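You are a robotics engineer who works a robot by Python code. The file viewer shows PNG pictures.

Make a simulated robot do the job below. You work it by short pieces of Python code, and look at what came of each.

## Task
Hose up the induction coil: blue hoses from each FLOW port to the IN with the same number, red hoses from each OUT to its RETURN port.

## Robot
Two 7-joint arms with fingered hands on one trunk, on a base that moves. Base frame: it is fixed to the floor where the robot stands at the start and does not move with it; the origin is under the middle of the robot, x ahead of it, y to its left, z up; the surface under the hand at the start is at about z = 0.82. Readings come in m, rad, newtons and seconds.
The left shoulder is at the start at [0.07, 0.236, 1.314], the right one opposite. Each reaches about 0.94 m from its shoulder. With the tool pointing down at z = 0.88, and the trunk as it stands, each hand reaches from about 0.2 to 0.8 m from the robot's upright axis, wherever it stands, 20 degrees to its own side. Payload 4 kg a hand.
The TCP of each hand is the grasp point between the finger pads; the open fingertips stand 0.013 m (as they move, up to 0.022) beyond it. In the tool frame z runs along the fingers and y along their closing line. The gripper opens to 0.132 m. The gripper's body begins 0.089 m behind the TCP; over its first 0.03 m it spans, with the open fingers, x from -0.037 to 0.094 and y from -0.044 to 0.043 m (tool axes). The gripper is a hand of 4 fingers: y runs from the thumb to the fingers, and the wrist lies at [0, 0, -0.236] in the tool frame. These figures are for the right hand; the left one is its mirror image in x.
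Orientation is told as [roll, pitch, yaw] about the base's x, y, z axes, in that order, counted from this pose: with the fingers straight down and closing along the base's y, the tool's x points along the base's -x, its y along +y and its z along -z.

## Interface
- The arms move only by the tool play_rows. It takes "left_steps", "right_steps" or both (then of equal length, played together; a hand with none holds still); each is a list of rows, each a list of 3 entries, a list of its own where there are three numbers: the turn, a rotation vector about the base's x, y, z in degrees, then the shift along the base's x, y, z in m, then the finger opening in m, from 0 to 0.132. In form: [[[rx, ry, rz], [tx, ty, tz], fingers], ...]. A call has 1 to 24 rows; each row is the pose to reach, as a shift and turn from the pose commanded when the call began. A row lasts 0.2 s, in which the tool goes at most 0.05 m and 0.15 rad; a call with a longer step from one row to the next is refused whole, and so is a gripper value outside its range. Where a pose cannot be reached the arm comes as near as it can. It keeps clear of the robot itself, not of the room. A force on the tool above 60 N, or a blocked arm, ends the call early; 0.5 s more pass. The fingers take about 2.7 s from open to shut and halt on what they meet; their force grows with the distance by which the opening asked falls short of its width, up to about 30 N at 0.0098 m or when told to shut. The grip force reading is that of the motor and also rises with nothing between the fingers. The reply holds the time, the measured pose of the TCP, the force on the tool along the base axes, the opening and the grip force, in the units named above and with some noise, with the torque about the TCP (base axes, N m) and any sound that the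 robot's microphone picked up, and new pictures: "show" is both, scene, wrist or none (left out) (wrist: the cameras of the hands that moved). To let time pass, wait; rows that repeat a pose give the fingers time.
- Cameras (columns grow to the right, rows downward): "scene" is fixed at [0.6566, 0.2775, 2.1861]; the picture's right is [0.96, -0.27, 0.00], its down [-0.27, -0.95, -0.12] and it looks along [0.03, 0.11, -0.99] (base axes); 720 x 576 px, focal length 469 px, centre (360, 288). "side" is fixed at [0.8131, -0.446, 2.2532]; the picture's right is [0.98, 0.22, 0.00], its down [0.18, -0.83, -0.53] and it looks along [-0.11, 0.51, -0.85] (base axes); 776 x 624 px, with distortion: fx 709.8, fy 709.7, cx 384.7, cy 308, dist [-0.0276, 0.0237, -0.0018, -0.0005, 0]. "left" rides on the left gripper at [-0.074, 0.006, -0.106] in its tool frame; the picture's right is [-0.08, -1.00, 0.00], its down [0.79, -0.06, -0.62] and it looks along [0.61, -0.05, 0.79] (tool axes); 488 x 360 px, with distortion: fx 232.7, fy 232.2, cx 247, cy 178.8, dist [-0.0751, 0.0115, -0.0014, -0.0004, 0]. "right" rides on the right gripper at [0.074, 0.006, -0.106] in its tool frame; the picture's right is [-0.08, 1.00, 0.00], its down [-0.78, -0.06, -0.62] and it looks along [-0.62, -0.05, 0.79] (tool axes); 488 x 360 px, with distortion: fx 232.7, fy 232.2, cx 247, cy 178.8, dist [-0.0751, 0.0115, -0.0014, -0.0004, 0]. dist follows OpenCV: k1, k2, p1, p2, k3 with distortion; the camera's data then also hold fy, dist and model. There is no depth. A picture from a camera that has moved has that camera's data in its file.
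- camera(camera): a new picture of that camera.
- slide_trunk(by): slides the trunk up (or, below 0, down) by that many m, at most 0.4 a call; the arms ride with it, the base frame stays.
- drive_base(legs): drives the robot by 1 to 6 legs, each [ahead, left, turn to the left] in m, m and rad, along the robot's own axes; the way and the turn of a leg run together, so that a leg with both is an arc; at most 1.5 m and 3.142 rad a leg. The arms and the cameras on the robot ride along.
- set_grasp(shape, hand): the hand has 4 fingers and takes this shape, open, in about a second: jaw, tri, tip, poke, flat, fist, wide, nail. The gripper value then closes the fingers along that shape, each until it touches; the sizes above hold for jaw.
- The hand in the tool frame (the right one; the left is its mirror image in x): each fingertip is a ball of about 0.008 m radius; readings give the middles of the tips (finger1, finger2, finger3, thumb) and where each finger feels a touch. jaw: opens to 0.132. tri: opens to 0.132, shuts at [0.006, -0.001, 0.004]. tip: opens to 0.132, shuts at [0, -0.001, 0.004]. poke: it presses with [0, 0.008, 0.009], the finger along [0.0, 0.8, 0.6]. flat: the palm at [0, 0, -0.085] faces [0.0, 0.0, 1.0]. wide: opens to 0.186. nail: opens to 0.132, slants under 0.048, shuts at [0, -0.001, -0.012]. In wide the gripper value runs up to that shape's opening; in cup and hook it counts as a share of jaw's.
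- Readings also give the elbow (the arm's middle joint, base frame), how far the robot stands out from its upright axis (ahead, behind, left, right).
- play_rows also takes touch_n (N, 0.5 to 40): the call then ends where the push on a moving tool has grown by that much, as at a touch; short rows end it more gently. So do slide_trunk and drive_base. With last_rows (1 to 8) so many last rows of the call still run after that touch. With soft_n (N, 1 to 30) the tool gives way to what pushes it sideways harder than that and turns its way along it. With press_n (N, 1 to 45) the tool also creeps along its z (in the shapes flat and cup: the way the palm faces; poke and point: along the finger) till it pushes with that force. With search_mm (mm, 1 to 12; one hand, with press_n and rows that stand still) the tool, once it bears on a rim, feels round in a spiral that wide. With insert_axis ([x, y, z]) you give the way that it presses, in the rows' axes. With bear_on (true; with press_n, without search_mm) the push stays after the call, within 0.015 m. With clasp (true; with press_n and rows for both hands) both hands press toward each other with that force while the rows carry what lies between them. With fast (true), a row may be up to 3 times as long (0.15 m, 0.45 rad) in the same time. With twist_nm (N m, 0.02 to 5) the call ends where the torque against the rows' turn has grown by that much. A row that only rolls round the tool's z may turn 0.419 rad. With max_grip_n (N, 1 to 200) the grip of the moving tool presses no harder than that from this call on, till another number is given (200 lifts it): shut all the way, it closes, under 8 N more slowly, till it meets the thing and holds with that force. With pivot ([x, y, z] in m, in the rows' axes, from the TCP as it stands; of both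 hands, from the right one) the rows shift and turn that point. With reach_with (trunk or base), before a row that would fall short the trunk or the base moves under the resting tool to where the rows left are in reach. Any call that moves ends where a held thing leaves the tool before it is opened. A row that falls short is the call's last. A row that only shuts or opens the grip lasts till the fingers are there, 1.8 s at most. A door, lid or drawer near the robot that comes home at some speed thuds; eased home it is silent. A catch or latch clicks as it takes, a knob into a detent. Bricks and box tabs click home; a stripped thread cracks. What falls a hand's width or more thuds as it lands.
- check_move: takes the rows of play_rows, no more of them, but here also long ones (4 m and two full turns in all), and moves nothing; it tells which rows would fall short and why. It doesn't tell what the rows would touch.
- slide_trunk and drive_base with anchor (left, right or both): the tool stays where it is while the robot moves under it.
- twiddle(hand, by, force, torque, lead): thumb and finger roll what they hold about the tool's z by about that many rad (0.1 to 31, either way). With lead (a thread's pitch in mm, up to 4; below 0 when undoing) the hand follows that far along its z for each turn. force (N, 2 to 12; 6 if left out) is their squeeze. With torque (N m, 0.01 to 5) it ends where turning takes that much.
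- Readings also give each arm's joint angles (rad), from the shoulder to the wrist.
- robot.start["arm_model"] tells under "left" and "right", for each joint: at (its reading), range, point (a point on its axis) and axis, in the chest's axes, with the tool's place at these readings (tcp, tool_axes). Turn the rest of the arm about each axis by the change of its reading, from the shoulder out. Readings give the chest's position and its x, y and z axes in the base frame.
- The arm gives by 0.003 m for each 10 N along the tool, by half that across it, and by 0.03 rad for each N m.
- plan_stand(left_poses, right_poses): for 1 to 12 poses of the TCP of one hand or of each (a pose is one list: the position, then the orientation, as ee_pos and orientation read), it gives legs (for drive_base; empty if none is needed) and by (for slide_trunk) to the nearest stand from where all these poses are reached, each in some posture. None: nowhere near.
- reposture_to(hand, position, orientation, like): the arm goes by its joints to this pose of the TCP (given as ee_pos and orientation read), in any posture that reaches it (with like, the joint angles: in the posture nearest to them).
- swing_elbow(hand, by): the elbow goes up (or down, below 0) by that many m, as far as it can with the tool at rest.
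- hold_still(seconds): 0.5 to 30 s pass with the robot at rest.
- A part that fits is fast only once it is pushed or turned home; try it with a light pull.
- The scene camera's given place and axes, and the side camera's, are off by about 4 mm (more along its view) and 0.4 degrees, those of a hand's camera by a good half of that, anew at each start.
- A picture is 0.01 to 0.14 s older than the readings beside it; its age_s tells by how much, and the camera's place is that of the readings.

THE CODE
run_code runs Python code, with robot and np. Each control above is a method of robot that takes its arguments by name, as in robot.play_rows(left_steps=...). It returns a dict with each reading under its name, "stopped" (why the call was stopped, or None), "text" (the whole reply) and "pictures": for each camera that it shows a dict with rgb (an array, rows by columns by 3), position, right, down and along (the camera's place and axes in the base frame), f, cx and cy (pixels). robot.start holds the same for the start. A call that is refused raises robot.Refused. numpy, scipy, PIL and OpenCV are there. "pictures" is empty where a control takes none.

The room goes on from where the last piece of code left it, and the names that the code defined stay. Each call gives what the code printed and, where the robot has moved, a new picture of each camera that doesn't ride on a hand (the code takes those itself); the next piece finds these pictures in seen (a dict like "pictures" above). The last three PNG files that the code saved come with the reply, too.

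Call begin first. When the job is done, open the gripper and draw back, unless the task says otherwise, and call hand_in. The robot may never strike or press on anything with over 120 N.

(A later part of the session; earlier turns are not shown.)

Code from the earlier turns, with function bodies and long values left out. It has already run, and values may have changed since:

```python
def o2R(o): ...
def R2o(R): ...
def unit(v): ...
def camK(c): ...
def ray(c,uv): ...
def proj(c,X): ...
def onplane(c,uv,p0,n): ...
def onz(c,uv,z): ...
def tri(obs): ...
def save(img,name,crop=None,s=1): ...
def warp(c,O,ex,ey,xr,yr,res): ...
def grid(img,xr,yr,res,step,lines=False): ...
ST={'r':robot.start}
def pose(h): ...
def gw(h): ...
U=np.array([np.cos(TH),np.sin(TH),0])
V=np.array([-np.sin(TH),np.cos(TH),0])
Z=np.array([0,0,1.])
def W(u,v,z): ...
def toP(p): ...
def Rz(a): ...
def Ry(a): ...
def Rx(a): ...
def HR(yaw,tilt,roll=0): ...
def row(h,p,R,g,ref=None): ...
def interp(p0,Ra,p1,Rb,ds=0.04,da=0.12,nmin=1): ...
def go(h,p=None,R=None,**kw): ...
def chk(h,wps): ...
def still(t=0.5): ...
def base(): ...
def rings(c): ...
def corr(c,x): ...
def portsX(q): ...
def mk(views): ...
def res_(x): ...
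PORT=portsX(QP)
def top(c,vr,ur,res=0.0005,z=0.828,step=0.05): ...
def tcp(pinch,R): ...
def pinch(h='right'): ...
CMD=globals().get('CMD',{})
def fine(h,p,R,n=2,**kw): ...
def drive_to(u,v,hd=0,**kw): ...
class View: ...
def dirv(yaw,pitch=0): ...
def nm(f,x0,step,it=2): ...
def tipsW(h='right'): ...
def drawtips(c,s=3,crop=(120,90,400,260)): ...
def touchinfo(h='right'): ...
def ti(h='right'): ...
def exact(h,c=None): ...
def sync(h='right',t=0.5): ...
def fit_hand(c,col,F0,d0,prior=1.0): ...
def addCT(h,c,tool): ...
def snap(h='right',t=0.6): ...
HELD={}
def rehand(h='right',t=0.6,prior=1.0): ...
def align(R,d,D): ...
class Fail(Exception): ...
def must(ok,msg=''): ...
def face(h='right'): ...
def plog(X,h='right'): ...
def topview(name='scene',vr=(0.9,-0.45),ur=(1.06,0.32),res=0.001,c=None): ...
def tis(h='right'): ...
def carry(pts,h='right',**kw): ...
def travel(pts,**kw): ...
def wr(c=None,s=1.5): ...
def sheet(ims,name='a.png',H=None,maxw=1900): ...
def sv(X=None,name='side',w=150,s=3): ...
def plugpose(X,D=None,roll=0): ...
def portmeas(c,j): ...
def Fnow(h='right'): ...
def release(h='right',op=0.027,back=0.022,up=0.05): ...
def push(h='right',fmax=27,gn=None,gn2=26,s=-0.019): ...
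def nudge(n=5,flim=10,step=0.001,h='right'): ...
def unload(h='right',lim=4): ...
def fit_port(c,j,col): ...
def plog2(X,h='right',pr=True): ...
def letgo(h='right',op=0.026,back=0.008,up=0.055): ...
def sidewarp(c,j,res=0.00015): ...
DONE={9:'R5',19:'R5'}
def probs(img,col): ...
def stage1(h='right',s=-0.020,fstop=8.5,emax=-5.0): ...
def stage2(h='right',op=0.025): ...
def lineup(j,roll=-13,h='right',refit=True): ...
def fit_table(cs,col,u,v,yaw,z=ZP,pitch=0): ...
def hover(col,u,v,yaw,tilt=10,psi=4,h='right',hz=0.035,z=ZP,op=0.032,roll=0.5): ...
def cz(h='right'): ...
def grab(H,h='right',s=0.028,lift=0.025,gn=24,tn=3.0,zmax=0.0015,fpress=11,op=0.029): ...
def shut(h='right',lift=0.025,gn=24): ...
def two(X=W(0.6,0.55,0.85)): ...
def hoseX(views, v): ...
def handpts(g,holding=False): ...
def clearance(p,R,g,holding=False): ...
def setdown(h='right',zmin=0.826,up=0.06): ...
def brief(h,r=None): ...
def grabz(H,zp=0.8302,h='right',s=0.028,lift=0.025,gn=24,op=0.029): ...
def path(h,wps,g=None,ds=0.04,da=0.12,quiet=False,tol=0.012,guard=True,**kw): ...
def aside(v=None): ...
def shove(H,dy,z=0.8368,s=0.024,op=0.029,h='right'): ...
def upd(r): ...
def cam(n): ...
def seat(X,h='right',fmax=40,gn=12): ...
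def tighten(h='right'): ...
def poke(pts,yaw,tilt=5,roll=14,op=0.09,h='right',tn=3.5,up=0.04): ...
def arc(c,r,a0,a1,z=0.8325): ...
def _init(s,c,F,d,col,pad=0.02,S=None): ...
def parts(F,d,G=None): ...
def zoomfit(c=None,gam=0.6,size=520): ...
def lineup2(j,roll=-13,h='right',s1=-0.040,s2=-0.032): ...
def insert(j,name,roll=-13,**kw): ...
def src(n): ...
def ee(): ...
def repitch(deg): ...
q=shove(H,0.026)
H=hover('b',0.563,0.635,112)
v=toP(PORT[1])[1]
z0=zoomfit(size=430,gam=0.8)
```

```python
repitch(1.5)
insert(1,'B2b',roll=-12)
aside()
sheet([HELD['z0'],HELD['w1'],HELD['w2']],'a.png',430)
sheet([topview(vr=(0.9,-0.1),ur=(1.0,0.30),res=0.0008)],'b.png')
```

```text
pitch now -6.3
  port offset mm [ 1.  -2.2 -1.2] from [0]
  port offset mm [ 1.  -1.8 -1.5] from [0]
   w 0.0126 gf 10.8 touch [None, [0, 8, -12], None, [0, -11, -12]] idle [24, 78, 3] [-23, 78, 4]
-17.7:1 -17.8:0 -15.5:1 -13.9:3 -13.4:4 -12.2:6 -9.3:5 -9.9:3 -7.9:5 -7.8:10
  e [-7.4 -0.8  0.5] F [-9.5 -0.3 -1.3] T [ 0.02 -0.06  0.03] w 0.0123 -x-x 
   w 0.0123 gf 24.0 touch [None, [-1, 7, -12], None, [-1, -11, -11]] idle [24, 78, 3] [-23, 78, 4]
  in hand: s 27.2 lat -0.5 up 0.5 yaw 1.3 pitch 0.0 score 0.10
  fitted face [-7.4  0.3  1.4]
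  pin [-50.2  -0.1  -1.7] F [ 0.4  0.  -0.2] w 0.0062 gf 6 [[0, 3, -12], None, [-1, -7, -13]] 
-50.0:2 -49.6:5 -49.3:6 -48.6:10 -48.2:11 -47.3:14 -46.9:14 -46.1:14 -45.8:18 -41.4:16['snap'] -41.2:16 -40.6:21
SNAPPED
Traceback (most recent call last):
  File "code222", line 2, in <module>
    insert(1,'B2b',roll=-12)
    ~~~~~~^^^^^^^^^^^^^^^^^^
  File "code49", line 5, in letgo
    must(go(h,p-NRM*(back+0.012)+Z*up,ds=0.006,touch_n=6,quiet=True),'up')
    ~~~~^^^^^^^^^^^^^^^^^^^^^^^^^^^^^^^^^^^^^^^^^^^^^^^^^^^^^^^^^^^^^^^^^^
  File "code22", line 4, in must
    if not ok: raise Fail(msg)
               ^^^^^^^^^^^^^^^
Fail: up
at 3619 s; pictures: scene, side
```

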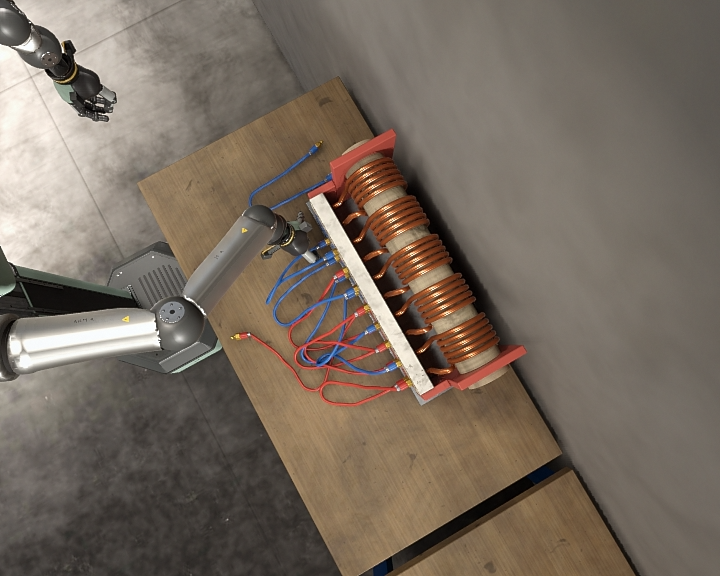

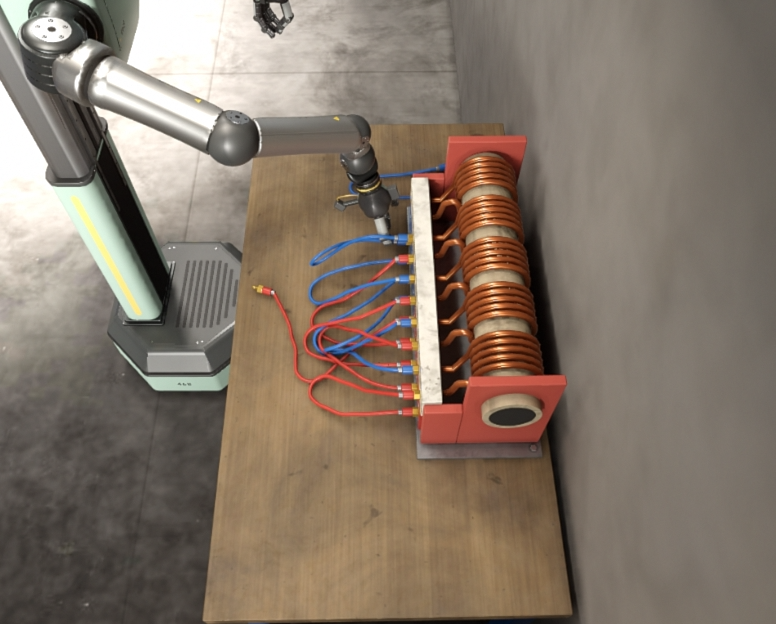

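```python
DONE[1]='B2b'
print(ST['r']['stopped']); brief('right'); tis(); print(toP(pinch()))
still(0.5); print(Fnow('right'))
sheet([wr(s=1.5),sv(w=60,s=5),sv(name='scene',w=45,s=6)],'a.png',540)
```

```text
None
r t=3618 pinch [0.7138 0.4189 0.9095] F [ 0.9  1.7 -3.6] w 0.0273 gf 0.0 q [ 1.3  0.4 -1.8  1.1 -1.  -0.4  0.6]  
   w 0.0273 gf 0.0 touch [None, None, None, None] idle [22, 100, -10] [-23, 100, -10]
[0.7138 0.4189 0.9095]
[ 0.1837  1.5907 -3.07  ]
at 3623 s; pictures: scene, side, a.png
```

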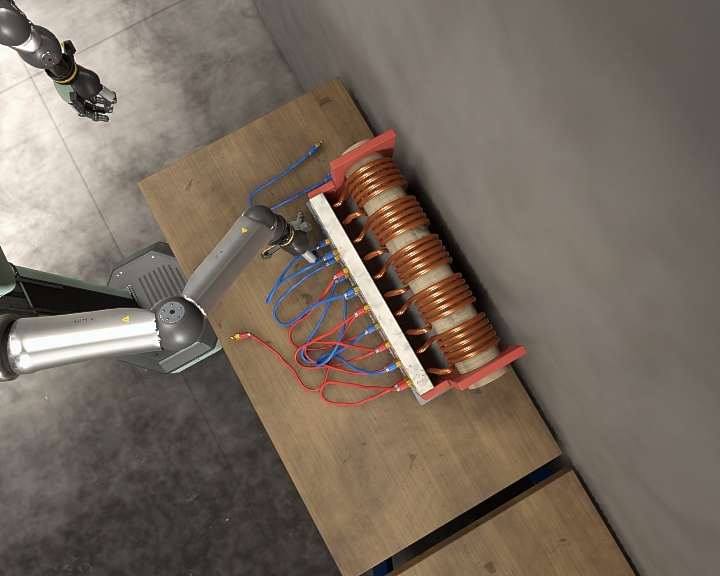

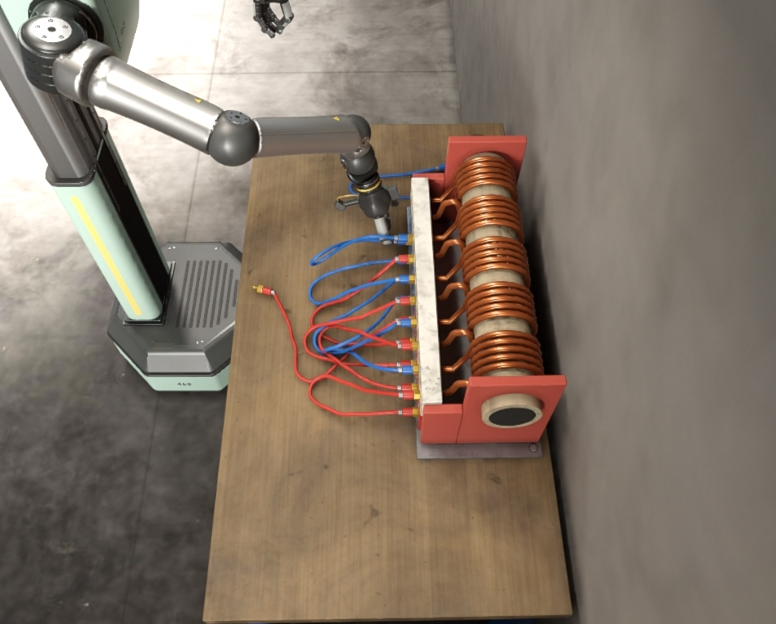

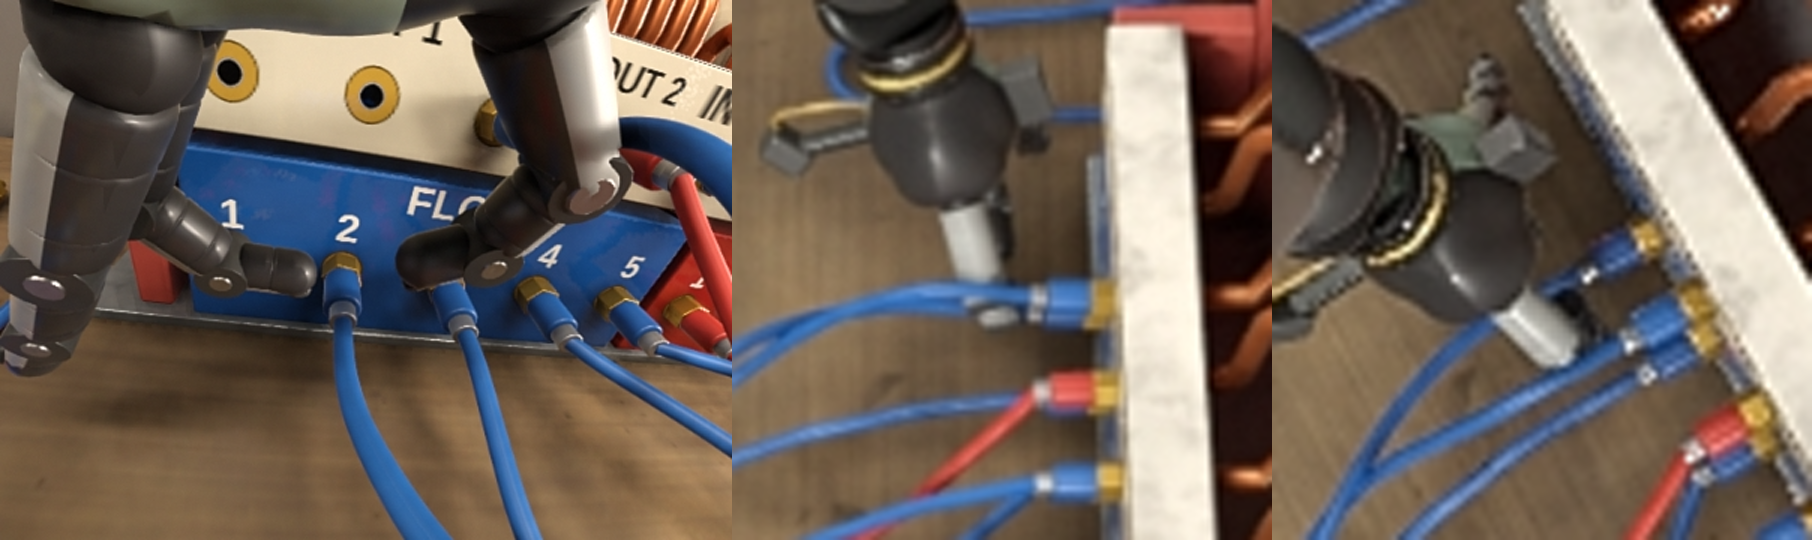

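```python
sync(); p=CMD['right'][0]
must(go('right',p+V*0.035-U*0.008-Z*0.003,ds=0.005,touch_n=5,quiet=True)); print(Fnow('right'))
must(go('right',p+V*0.05-U*0.04+Z*0.07,ds=0.008,touch_n=5,quiet=True)); print(Fnow('right'))
aside()
sheet([HELD['z0'],HELD['w1'],HELD['w2']],'a.png',430)
sheet([topview(vr=(0.9,-0.1),ur=(1.0,0.30),res=0.0008)],'b.png'); print(sorted(DONE))
```

```text
[0.5791 0.2732 0.9   ]
[-0.5696  1.0609  0.3   ]
[1, 2, 3, 4, 5, 6, 7, 8, 9, 12, 13, 14, 15, 16, 17, 18, 19]
at 3636 s; pictures: scene, side, a.png, b.png
```

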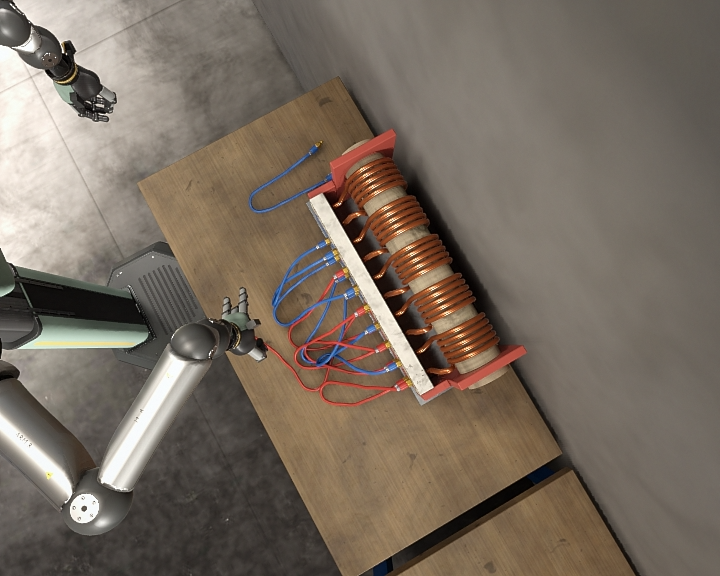

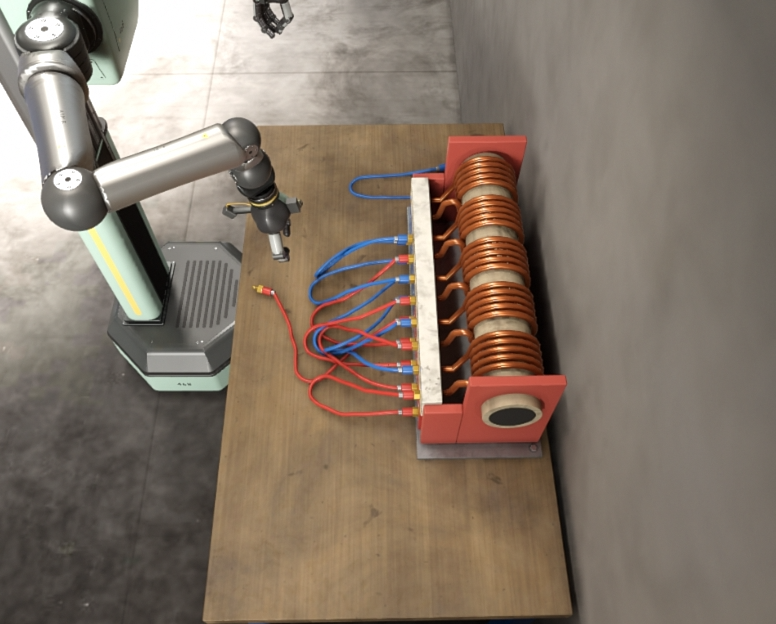

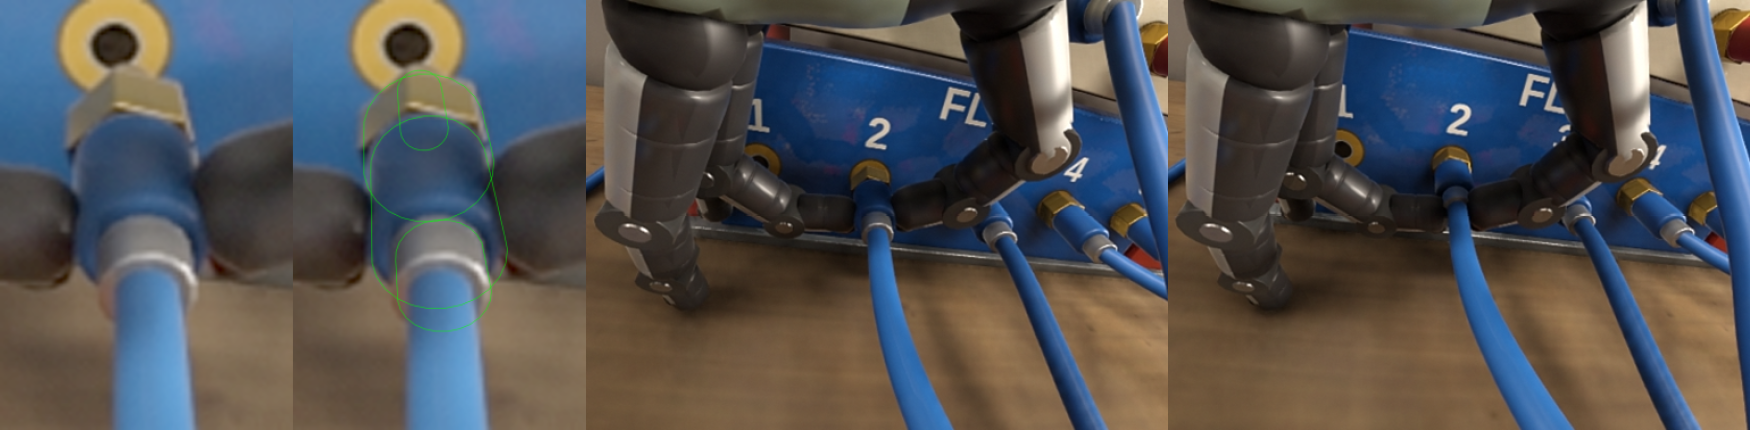

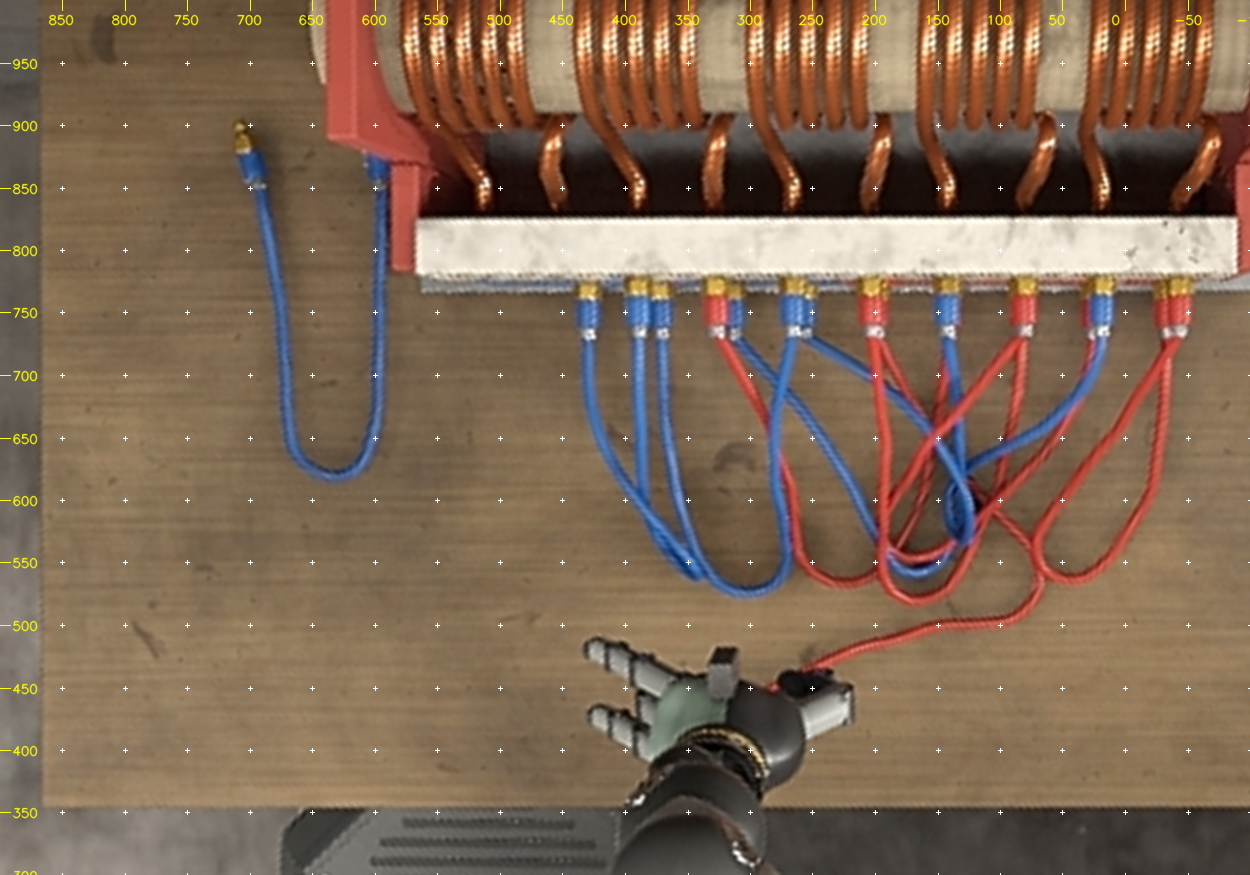

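```python
drive_to(0.04,0.44); sync()
travel([(0.56,0.14,1.06,0,10),(0.66,0.13,1.03,0,0)],g=0.10)
c1=snap('right',0.8)
travel([(0.58,0.17,0.98,0,10)],g=0.10)
c2=snap('right',0.8)
sheet([wr(c1,2),wr(c2,2)],'a.png',720)
sheet([top(c1,(0.36,-0.05),(0.76,0.44),0.0004,0.835),sv(W(0.62,0.13,0.85),'side',70,6)],'b.png',800)
```

```text
base [0.0388 0.4375] -0.5 None
at 3651 s; pictures: scene, side, a.png, b.png
```

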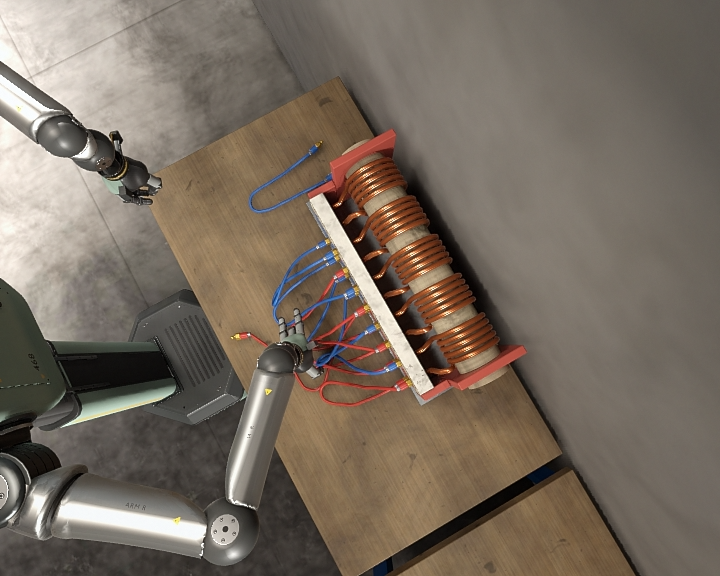

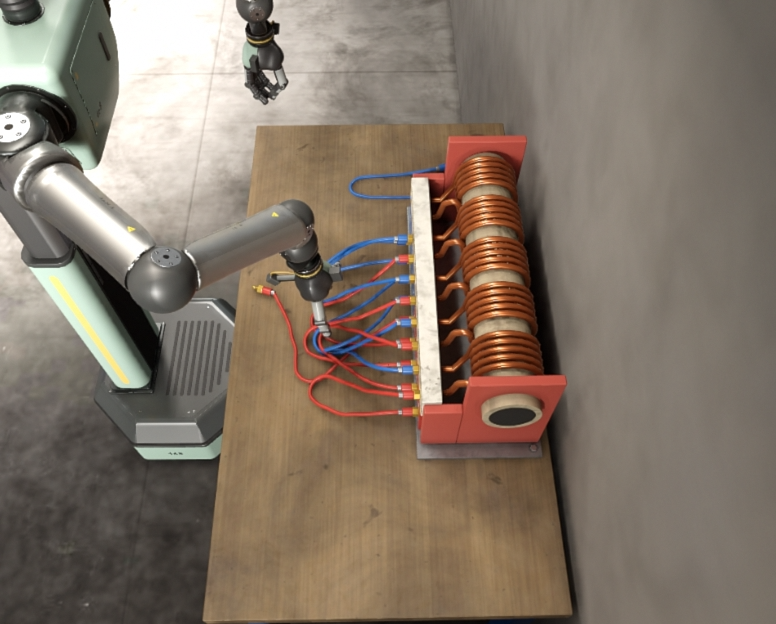

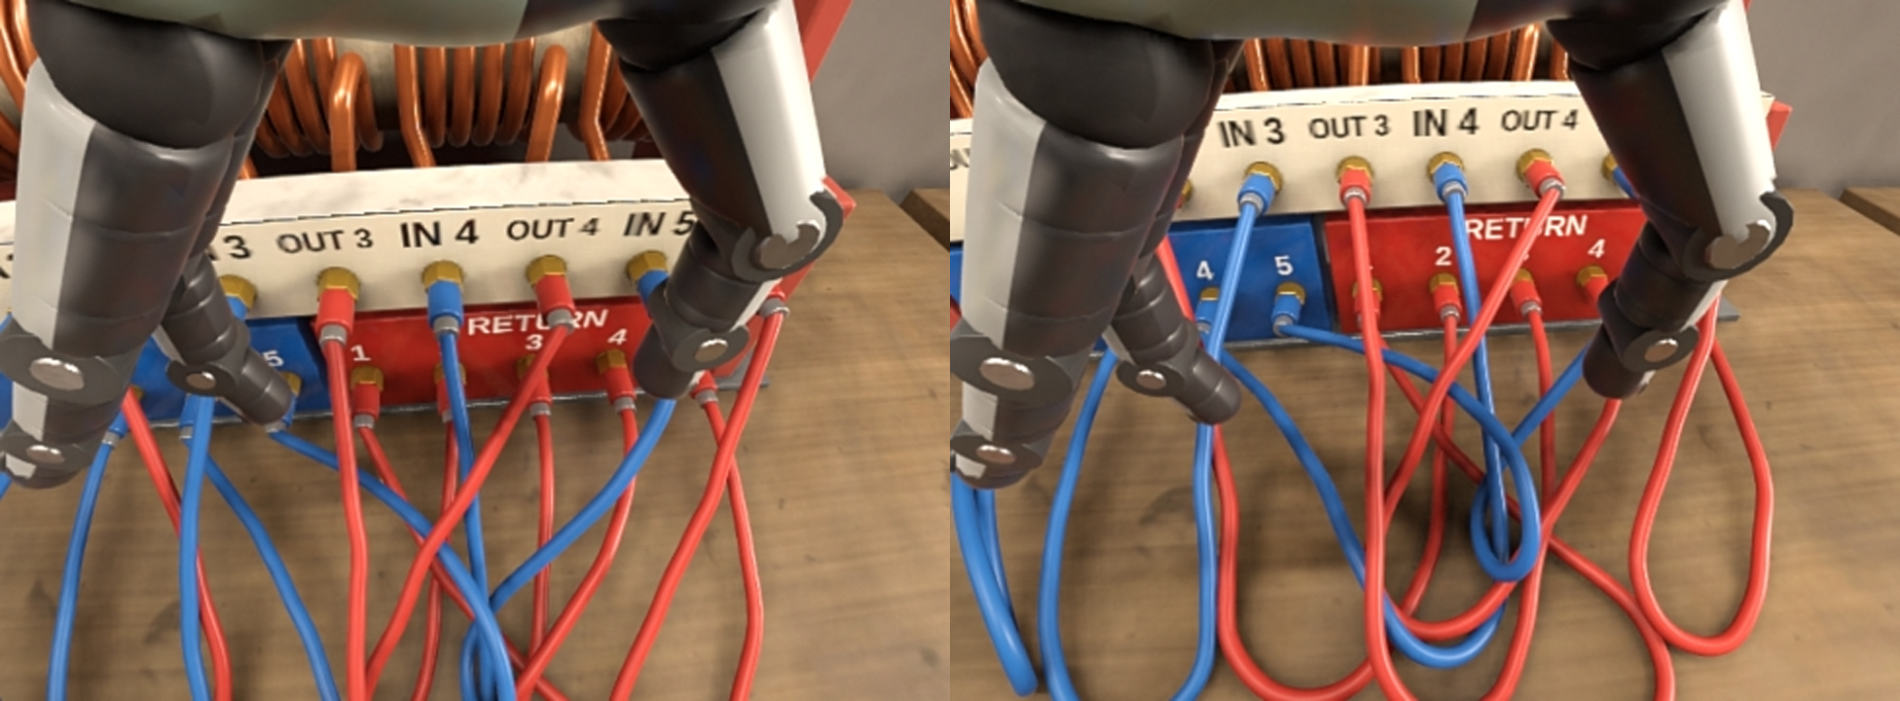

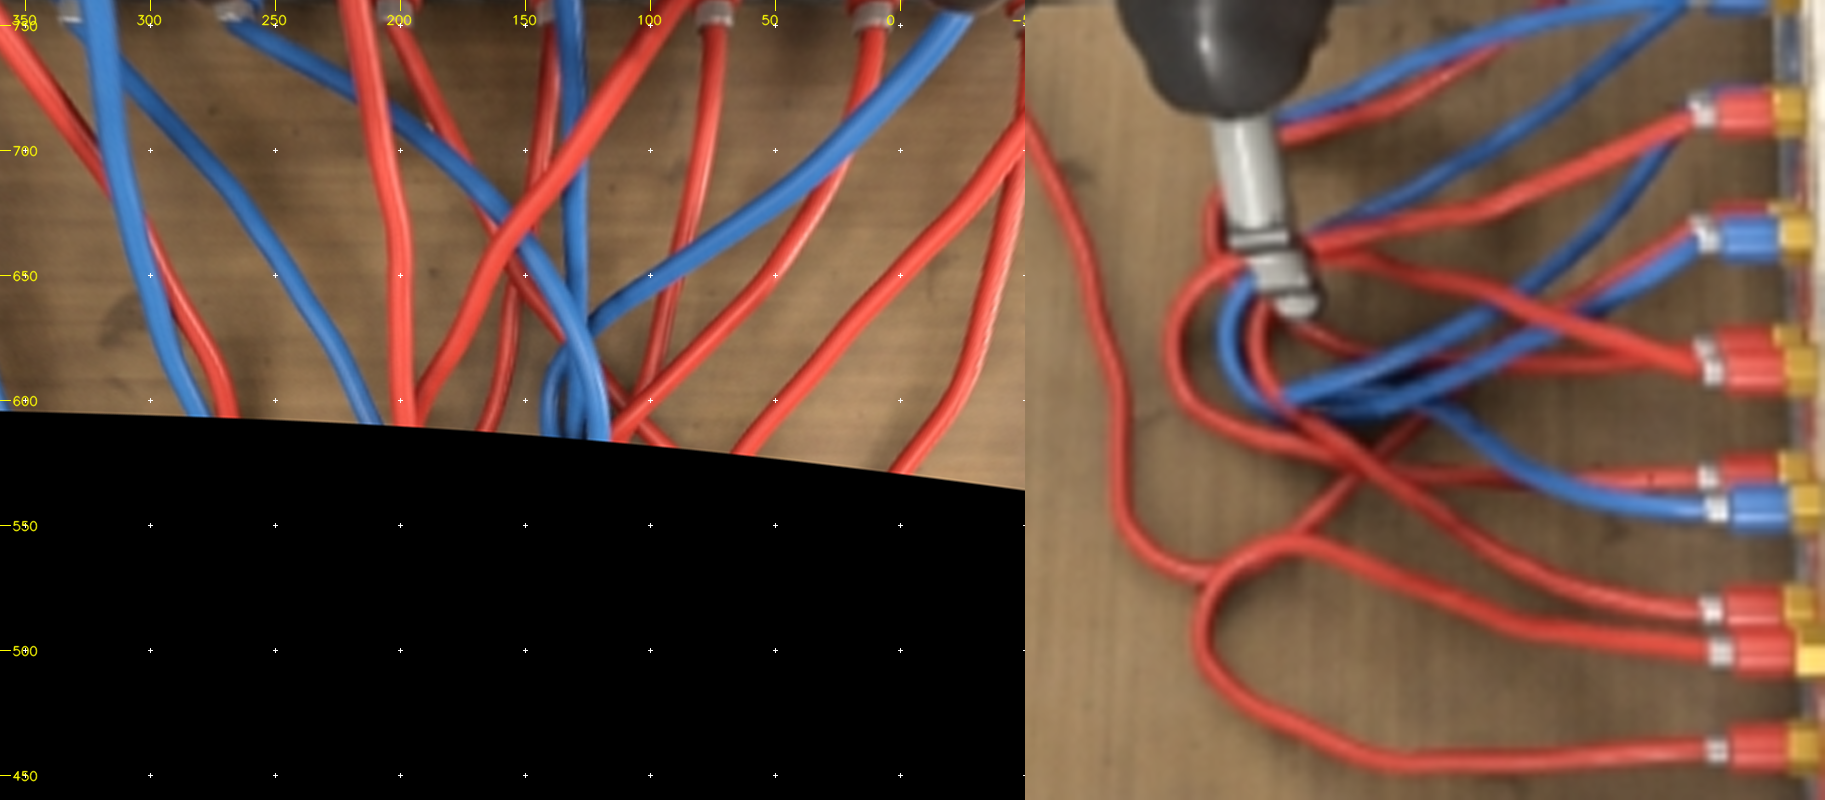

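```python
travel([(0.54,0.17,1.03,20,10)],g=0.032)
drive_to(0.03,0.56); sync()
travel([(0.48,0.30,1.02,80,10),(0.43,0.305,0.95,160,10)],g=0.032)
H=hover('r',0.42,0.307,160); brief('right')
sheet([wr(H['c'],1.3),H['im'],top(H['c'],(0.42,0.15),(0.55,0.33))],'a.png',470)
```

```text
base [0.0328 0.5606] -0.3 None
plug [0.4253 0.3083 0.8318] yaw 160.6 pitch -0.8 score 1.18
r t=3665 pinch [0.4204 0.3094 0.8705] F [ 0.  -0.2 -0.1] w 0.0339 gf 0.0 q [ 1.4  0.8 -2.2  1.8 -0.9 -0.1 -1.9]
at 3665 s; pictures: scene, side, a.png
```

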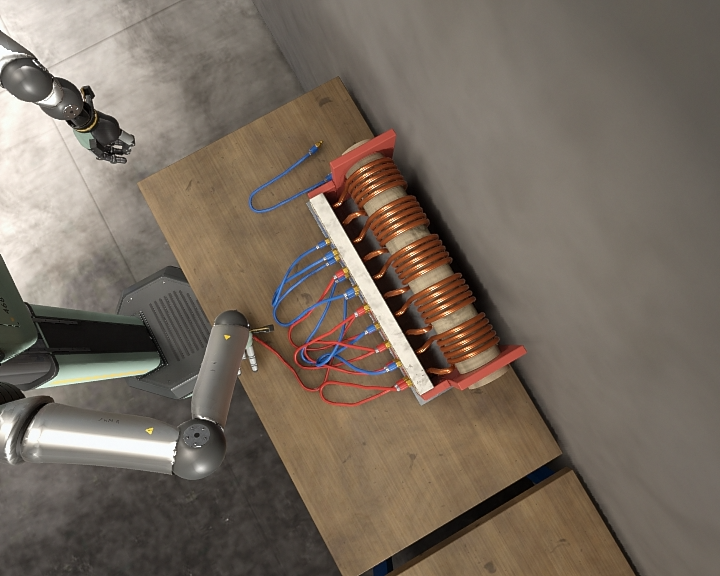

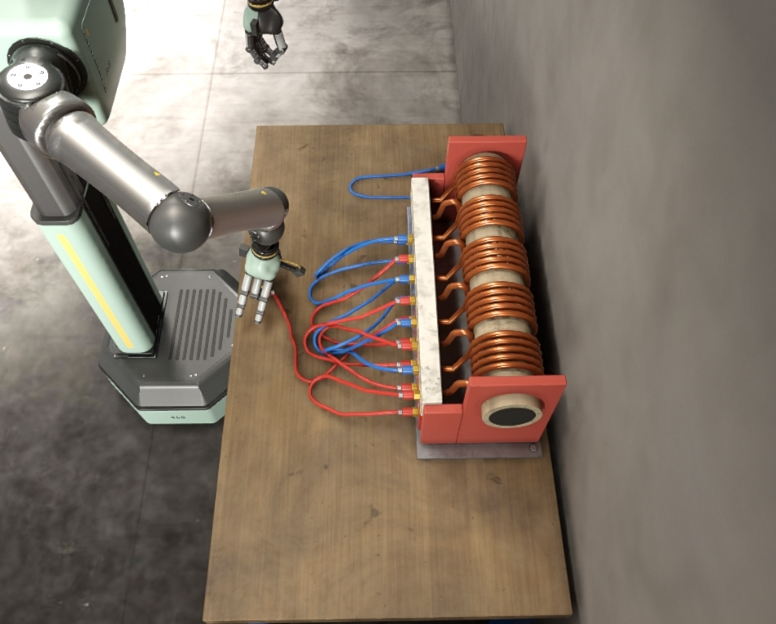

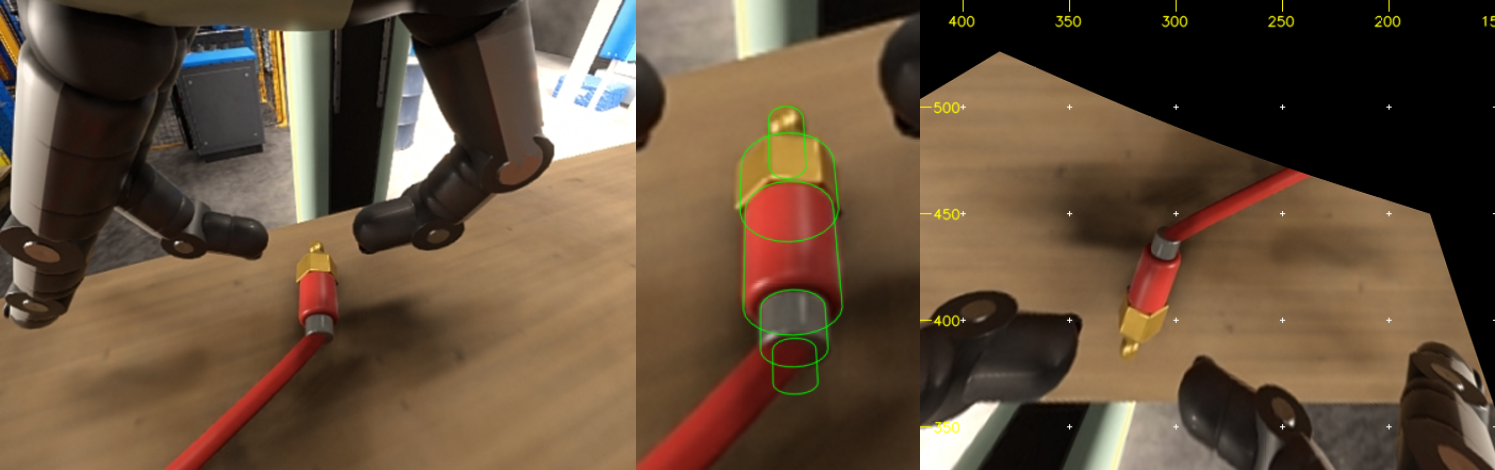

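```python
grab(H,gn=24,s=0.026)
sheet([wr(s=1.2),zoomfit(size=430,gam=0.8)],'a.png',430)
```

```text
plug [0.4225 0.3074 0.8318] yaw 160.6 pitch -0.7 score 1.15
830.3:1.7x--x 830.6:2.3x--x 829.5:6.0xx-x
   w 0.0163 gf 6.9 touch [[24, 99, -4], [0, 8, -14], [-22, 91, 4], [0, -13, -11]] idle [23, 99, -9] [-22, 92, -3]
   w 0.0130 gf 10.8 touch [None, [0, 8, -12], None, [0, -11, -12]] idle [24, 89, -1] [-23, 81, 3]
  in hand: s 28.2 lat -0.7 up -0.1 yaw 163.9 pitch -5.6 score 0.60
at 3687 s; pictures: scene, side, a.png
```

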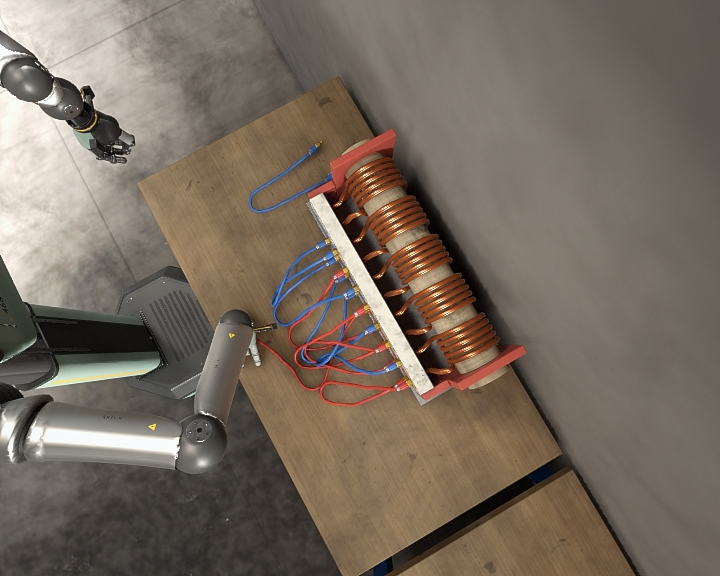

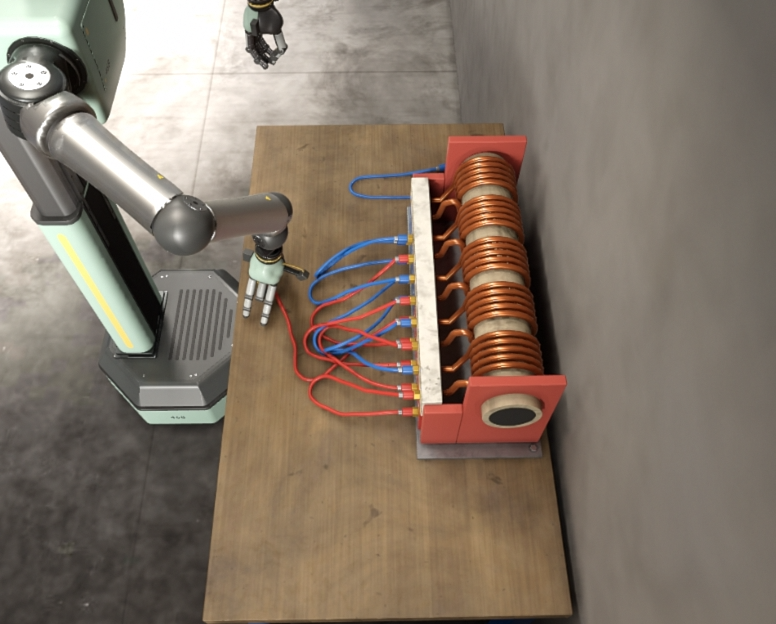

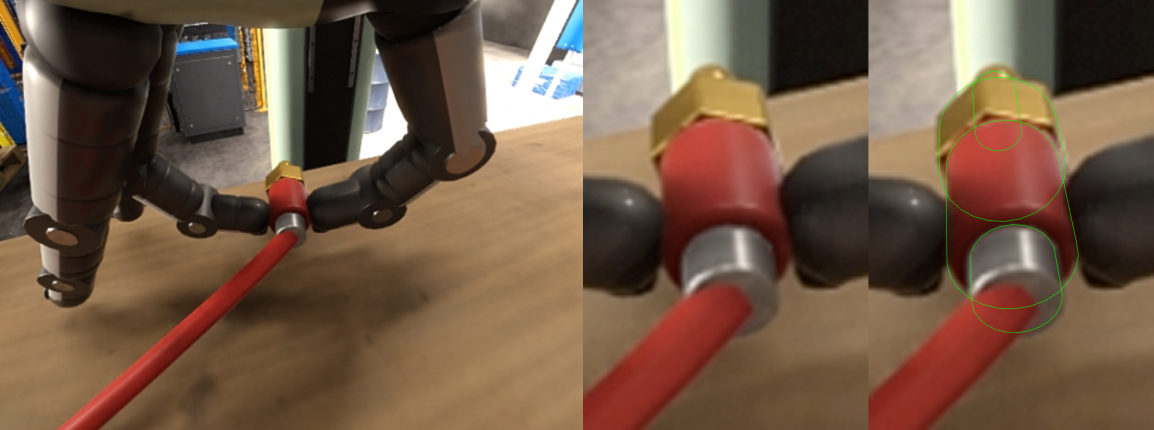

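```python
ims=[]
for q in [(0.415,0.37,0.865,130,10),(0.415,0.43,0.87,125,10),(0.42,0.48,0.88,125,10)]:
    try: carry([q],quiet=True,touch_n=4,ds=0.008)
    except Fail as e: print('stop',e); sync(); break
    still(0.5); print(toP(pinch()),Fnow('right').round(1),gw('right'))
    ims.append(sv(W(0.57,0.25,0.85),'side',100,2.5))
tis(); sheet(ims,'a.png',500)
```

```text
[0.4163 0.374  0.8616] [-0.  -0.3 -0.4] 0.013
[0.4164 0.4314 0.867 ] [ 0.4 -0.2 -0.4] 0.013
[0.4203 0.4815 0.8763] [-0.3  0.1 -0.4] 0.013
   w 0.0130 gf 11.5 touch [None, [0, 8, -13], None, [0, -10, -11]] idle [24, 89, -1] [-23, 81, 3]
at 3702 s; pictures: scene, side, a.png
```

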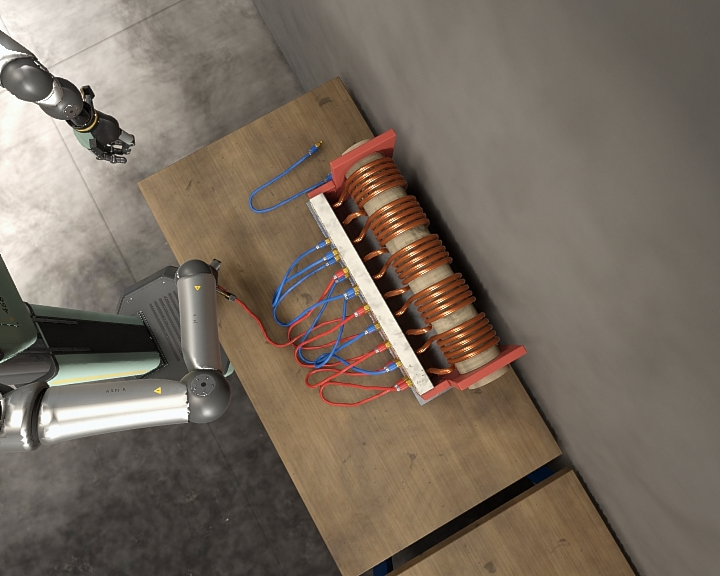

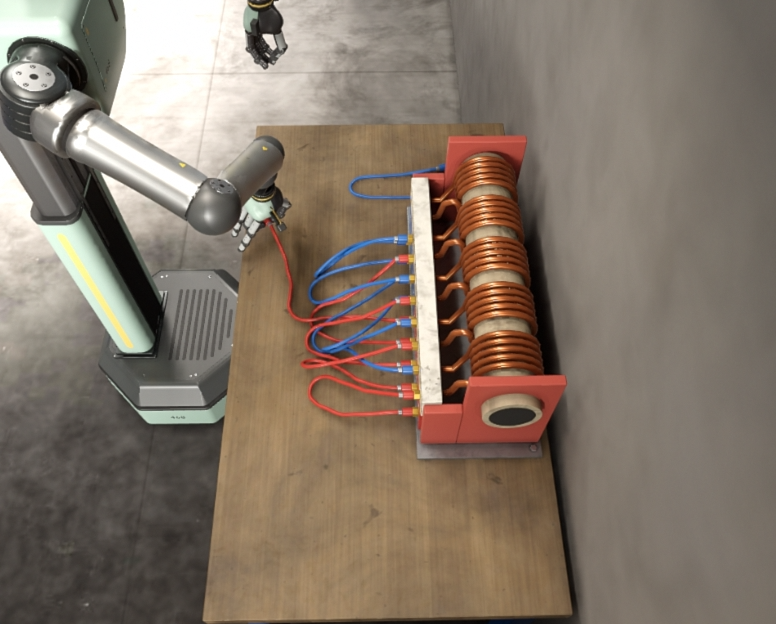

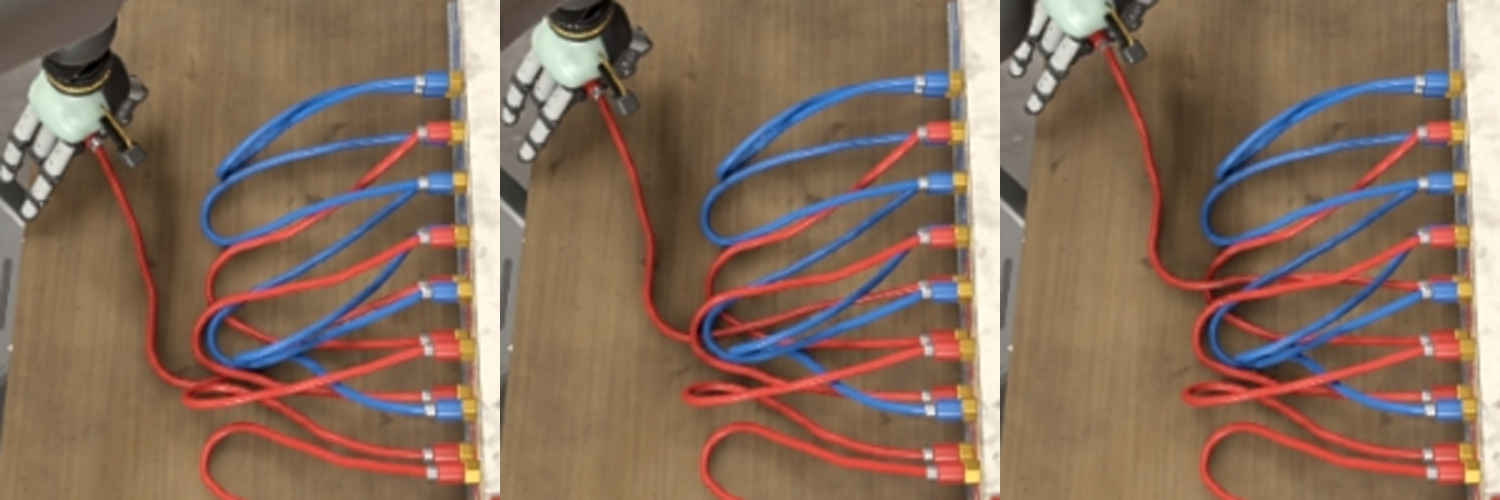

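```python
v=toP(PORT[11])[1]; print(v)
carry([(0.43,0.48,0.97,115,10),(0.50,0.49,1.03,75,10)],quiet=True,touch_n=4,ds=0.012)
drive_to(0.04,0.68,anchor='right'); sync()
carry([(0.59,0.46,1.03,30,10),(0.672,v+0.013,0.987,4,11,-8)],quiet=True,touch_n=4,ds=0.012)
rehand(); tis(); print(Fnow('right'))
sheet([wr(s=1.2),zoomfit(size=430),sv(w=130,s=2)],'a.png',430)
```

```text
0.42122138706024925
base [0.0406 0.6809] -0.1 None
  in hand: s 26.5 lat -0.6 up 0.1 yaw 2.3 pitch -4.5 score 0.56
   w 0.0109 gf 10.3 touch [None, [0, 8, -12], None, [0, -10, -11]] idle [23, 78, 4] [-23, 77, 3]
[-0.3794  0.0904 -0.34  ]
at 3730 s; pictures: scene, side, a.png
```

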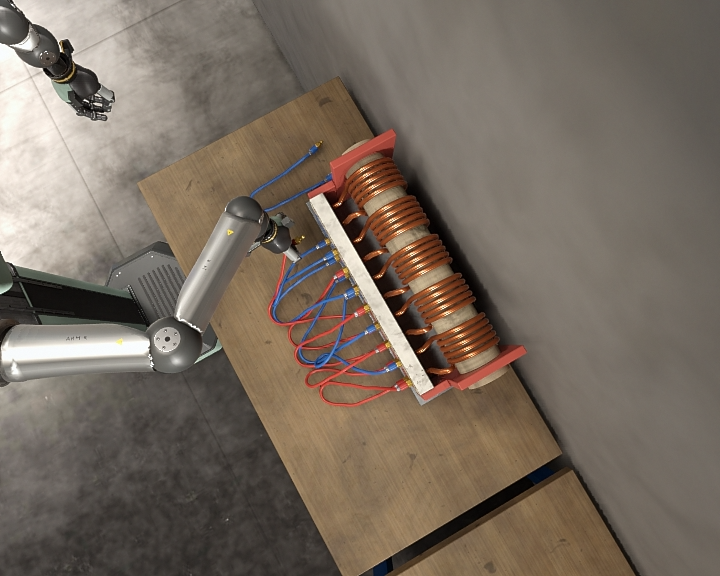

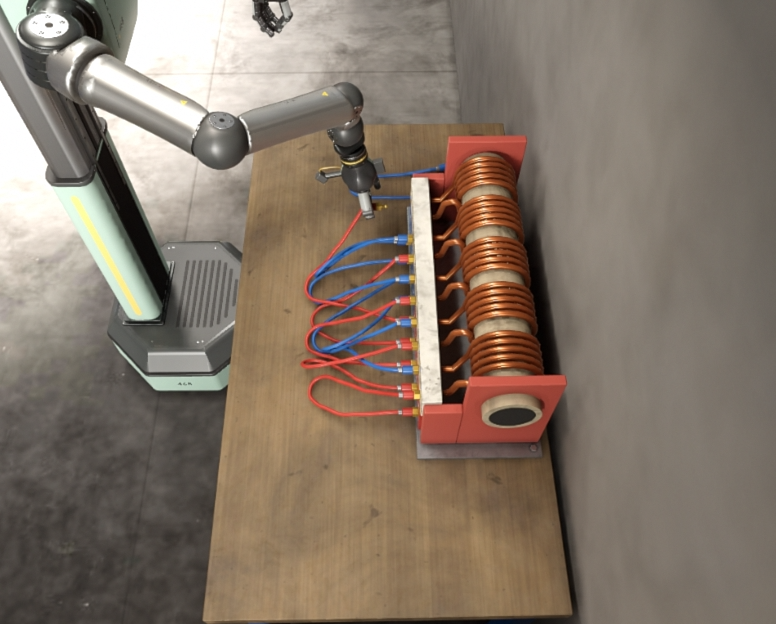

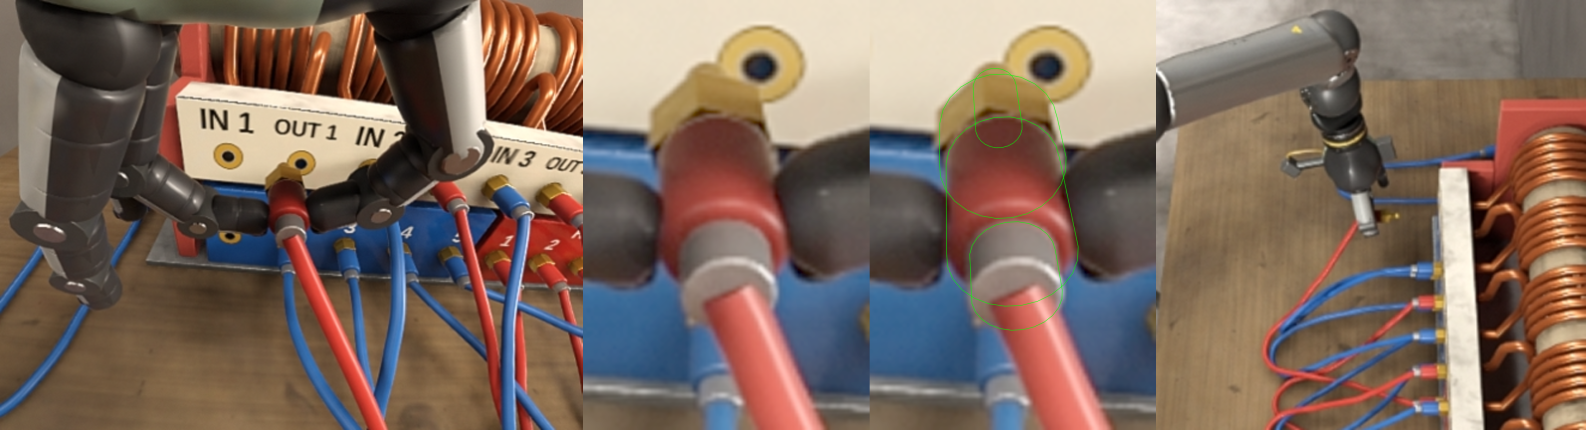

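```python
repitch(1.5)
insert(11,'E',roll=-14)
aside()
sheet([HELD['z0'],HELD['w1'],HELD['w2']],'a.png',430)
sheet([topview(vr=(0.9,-0.1),ur=(1.0,0.30),res=0.0008)],'b.png')
```

```text
pitch now -2.9
no port seen
   w 0.0109 gf 10.8 touch [None, [1, 8, -12], None, [-1, -11, -12]] idle [23, 78, 4] [-23, 77, 3]
-17.3:0 -15.5:1 -14.2:2 -14.4:7 -12.0:4 -10.7:5 -9.3:6 -8.7:9
  e [-8.2  1.5 -0.5] F [-8.6 -2.1 -0.7] T [-0.01 -0.13 -0.05] w 0.0105 -x-x 
   w 0.0105 gf 24.1 touch [None, [0, 8, -12], None, [0, -11, -12]] idle [23, 78, 4] [-23, 77, 3]
  in hand: s 26.7 lat -0.3 up 0.5 yaw -1.2 pitch -1.1 score 0.42
  fitted face [-8.   1.3 -1. ]
  pin [-52.9   1.   -1.9] F [-0.9 -0.6 -0.3] w 0.0053 gf 6 [[-3, 4, -11], None, [-2, -9, -12]] 
-52.7:5 -52.5:9 -51.8:11 -50.9:14 -50.4:14 -50.2:16 -49.6:18 -47.7:17 -47.4:18 -44.7:21 -41.9:17['snap'] -41.7:20
SNAPPED
DONE [1, 2, 3, 4, 5, 6, 7, 8, 9, 11, 12, 13, 14, 15, 16, 17, 18, 19]
at 3789 s; pictures: scene, side, a.png, b.png
```

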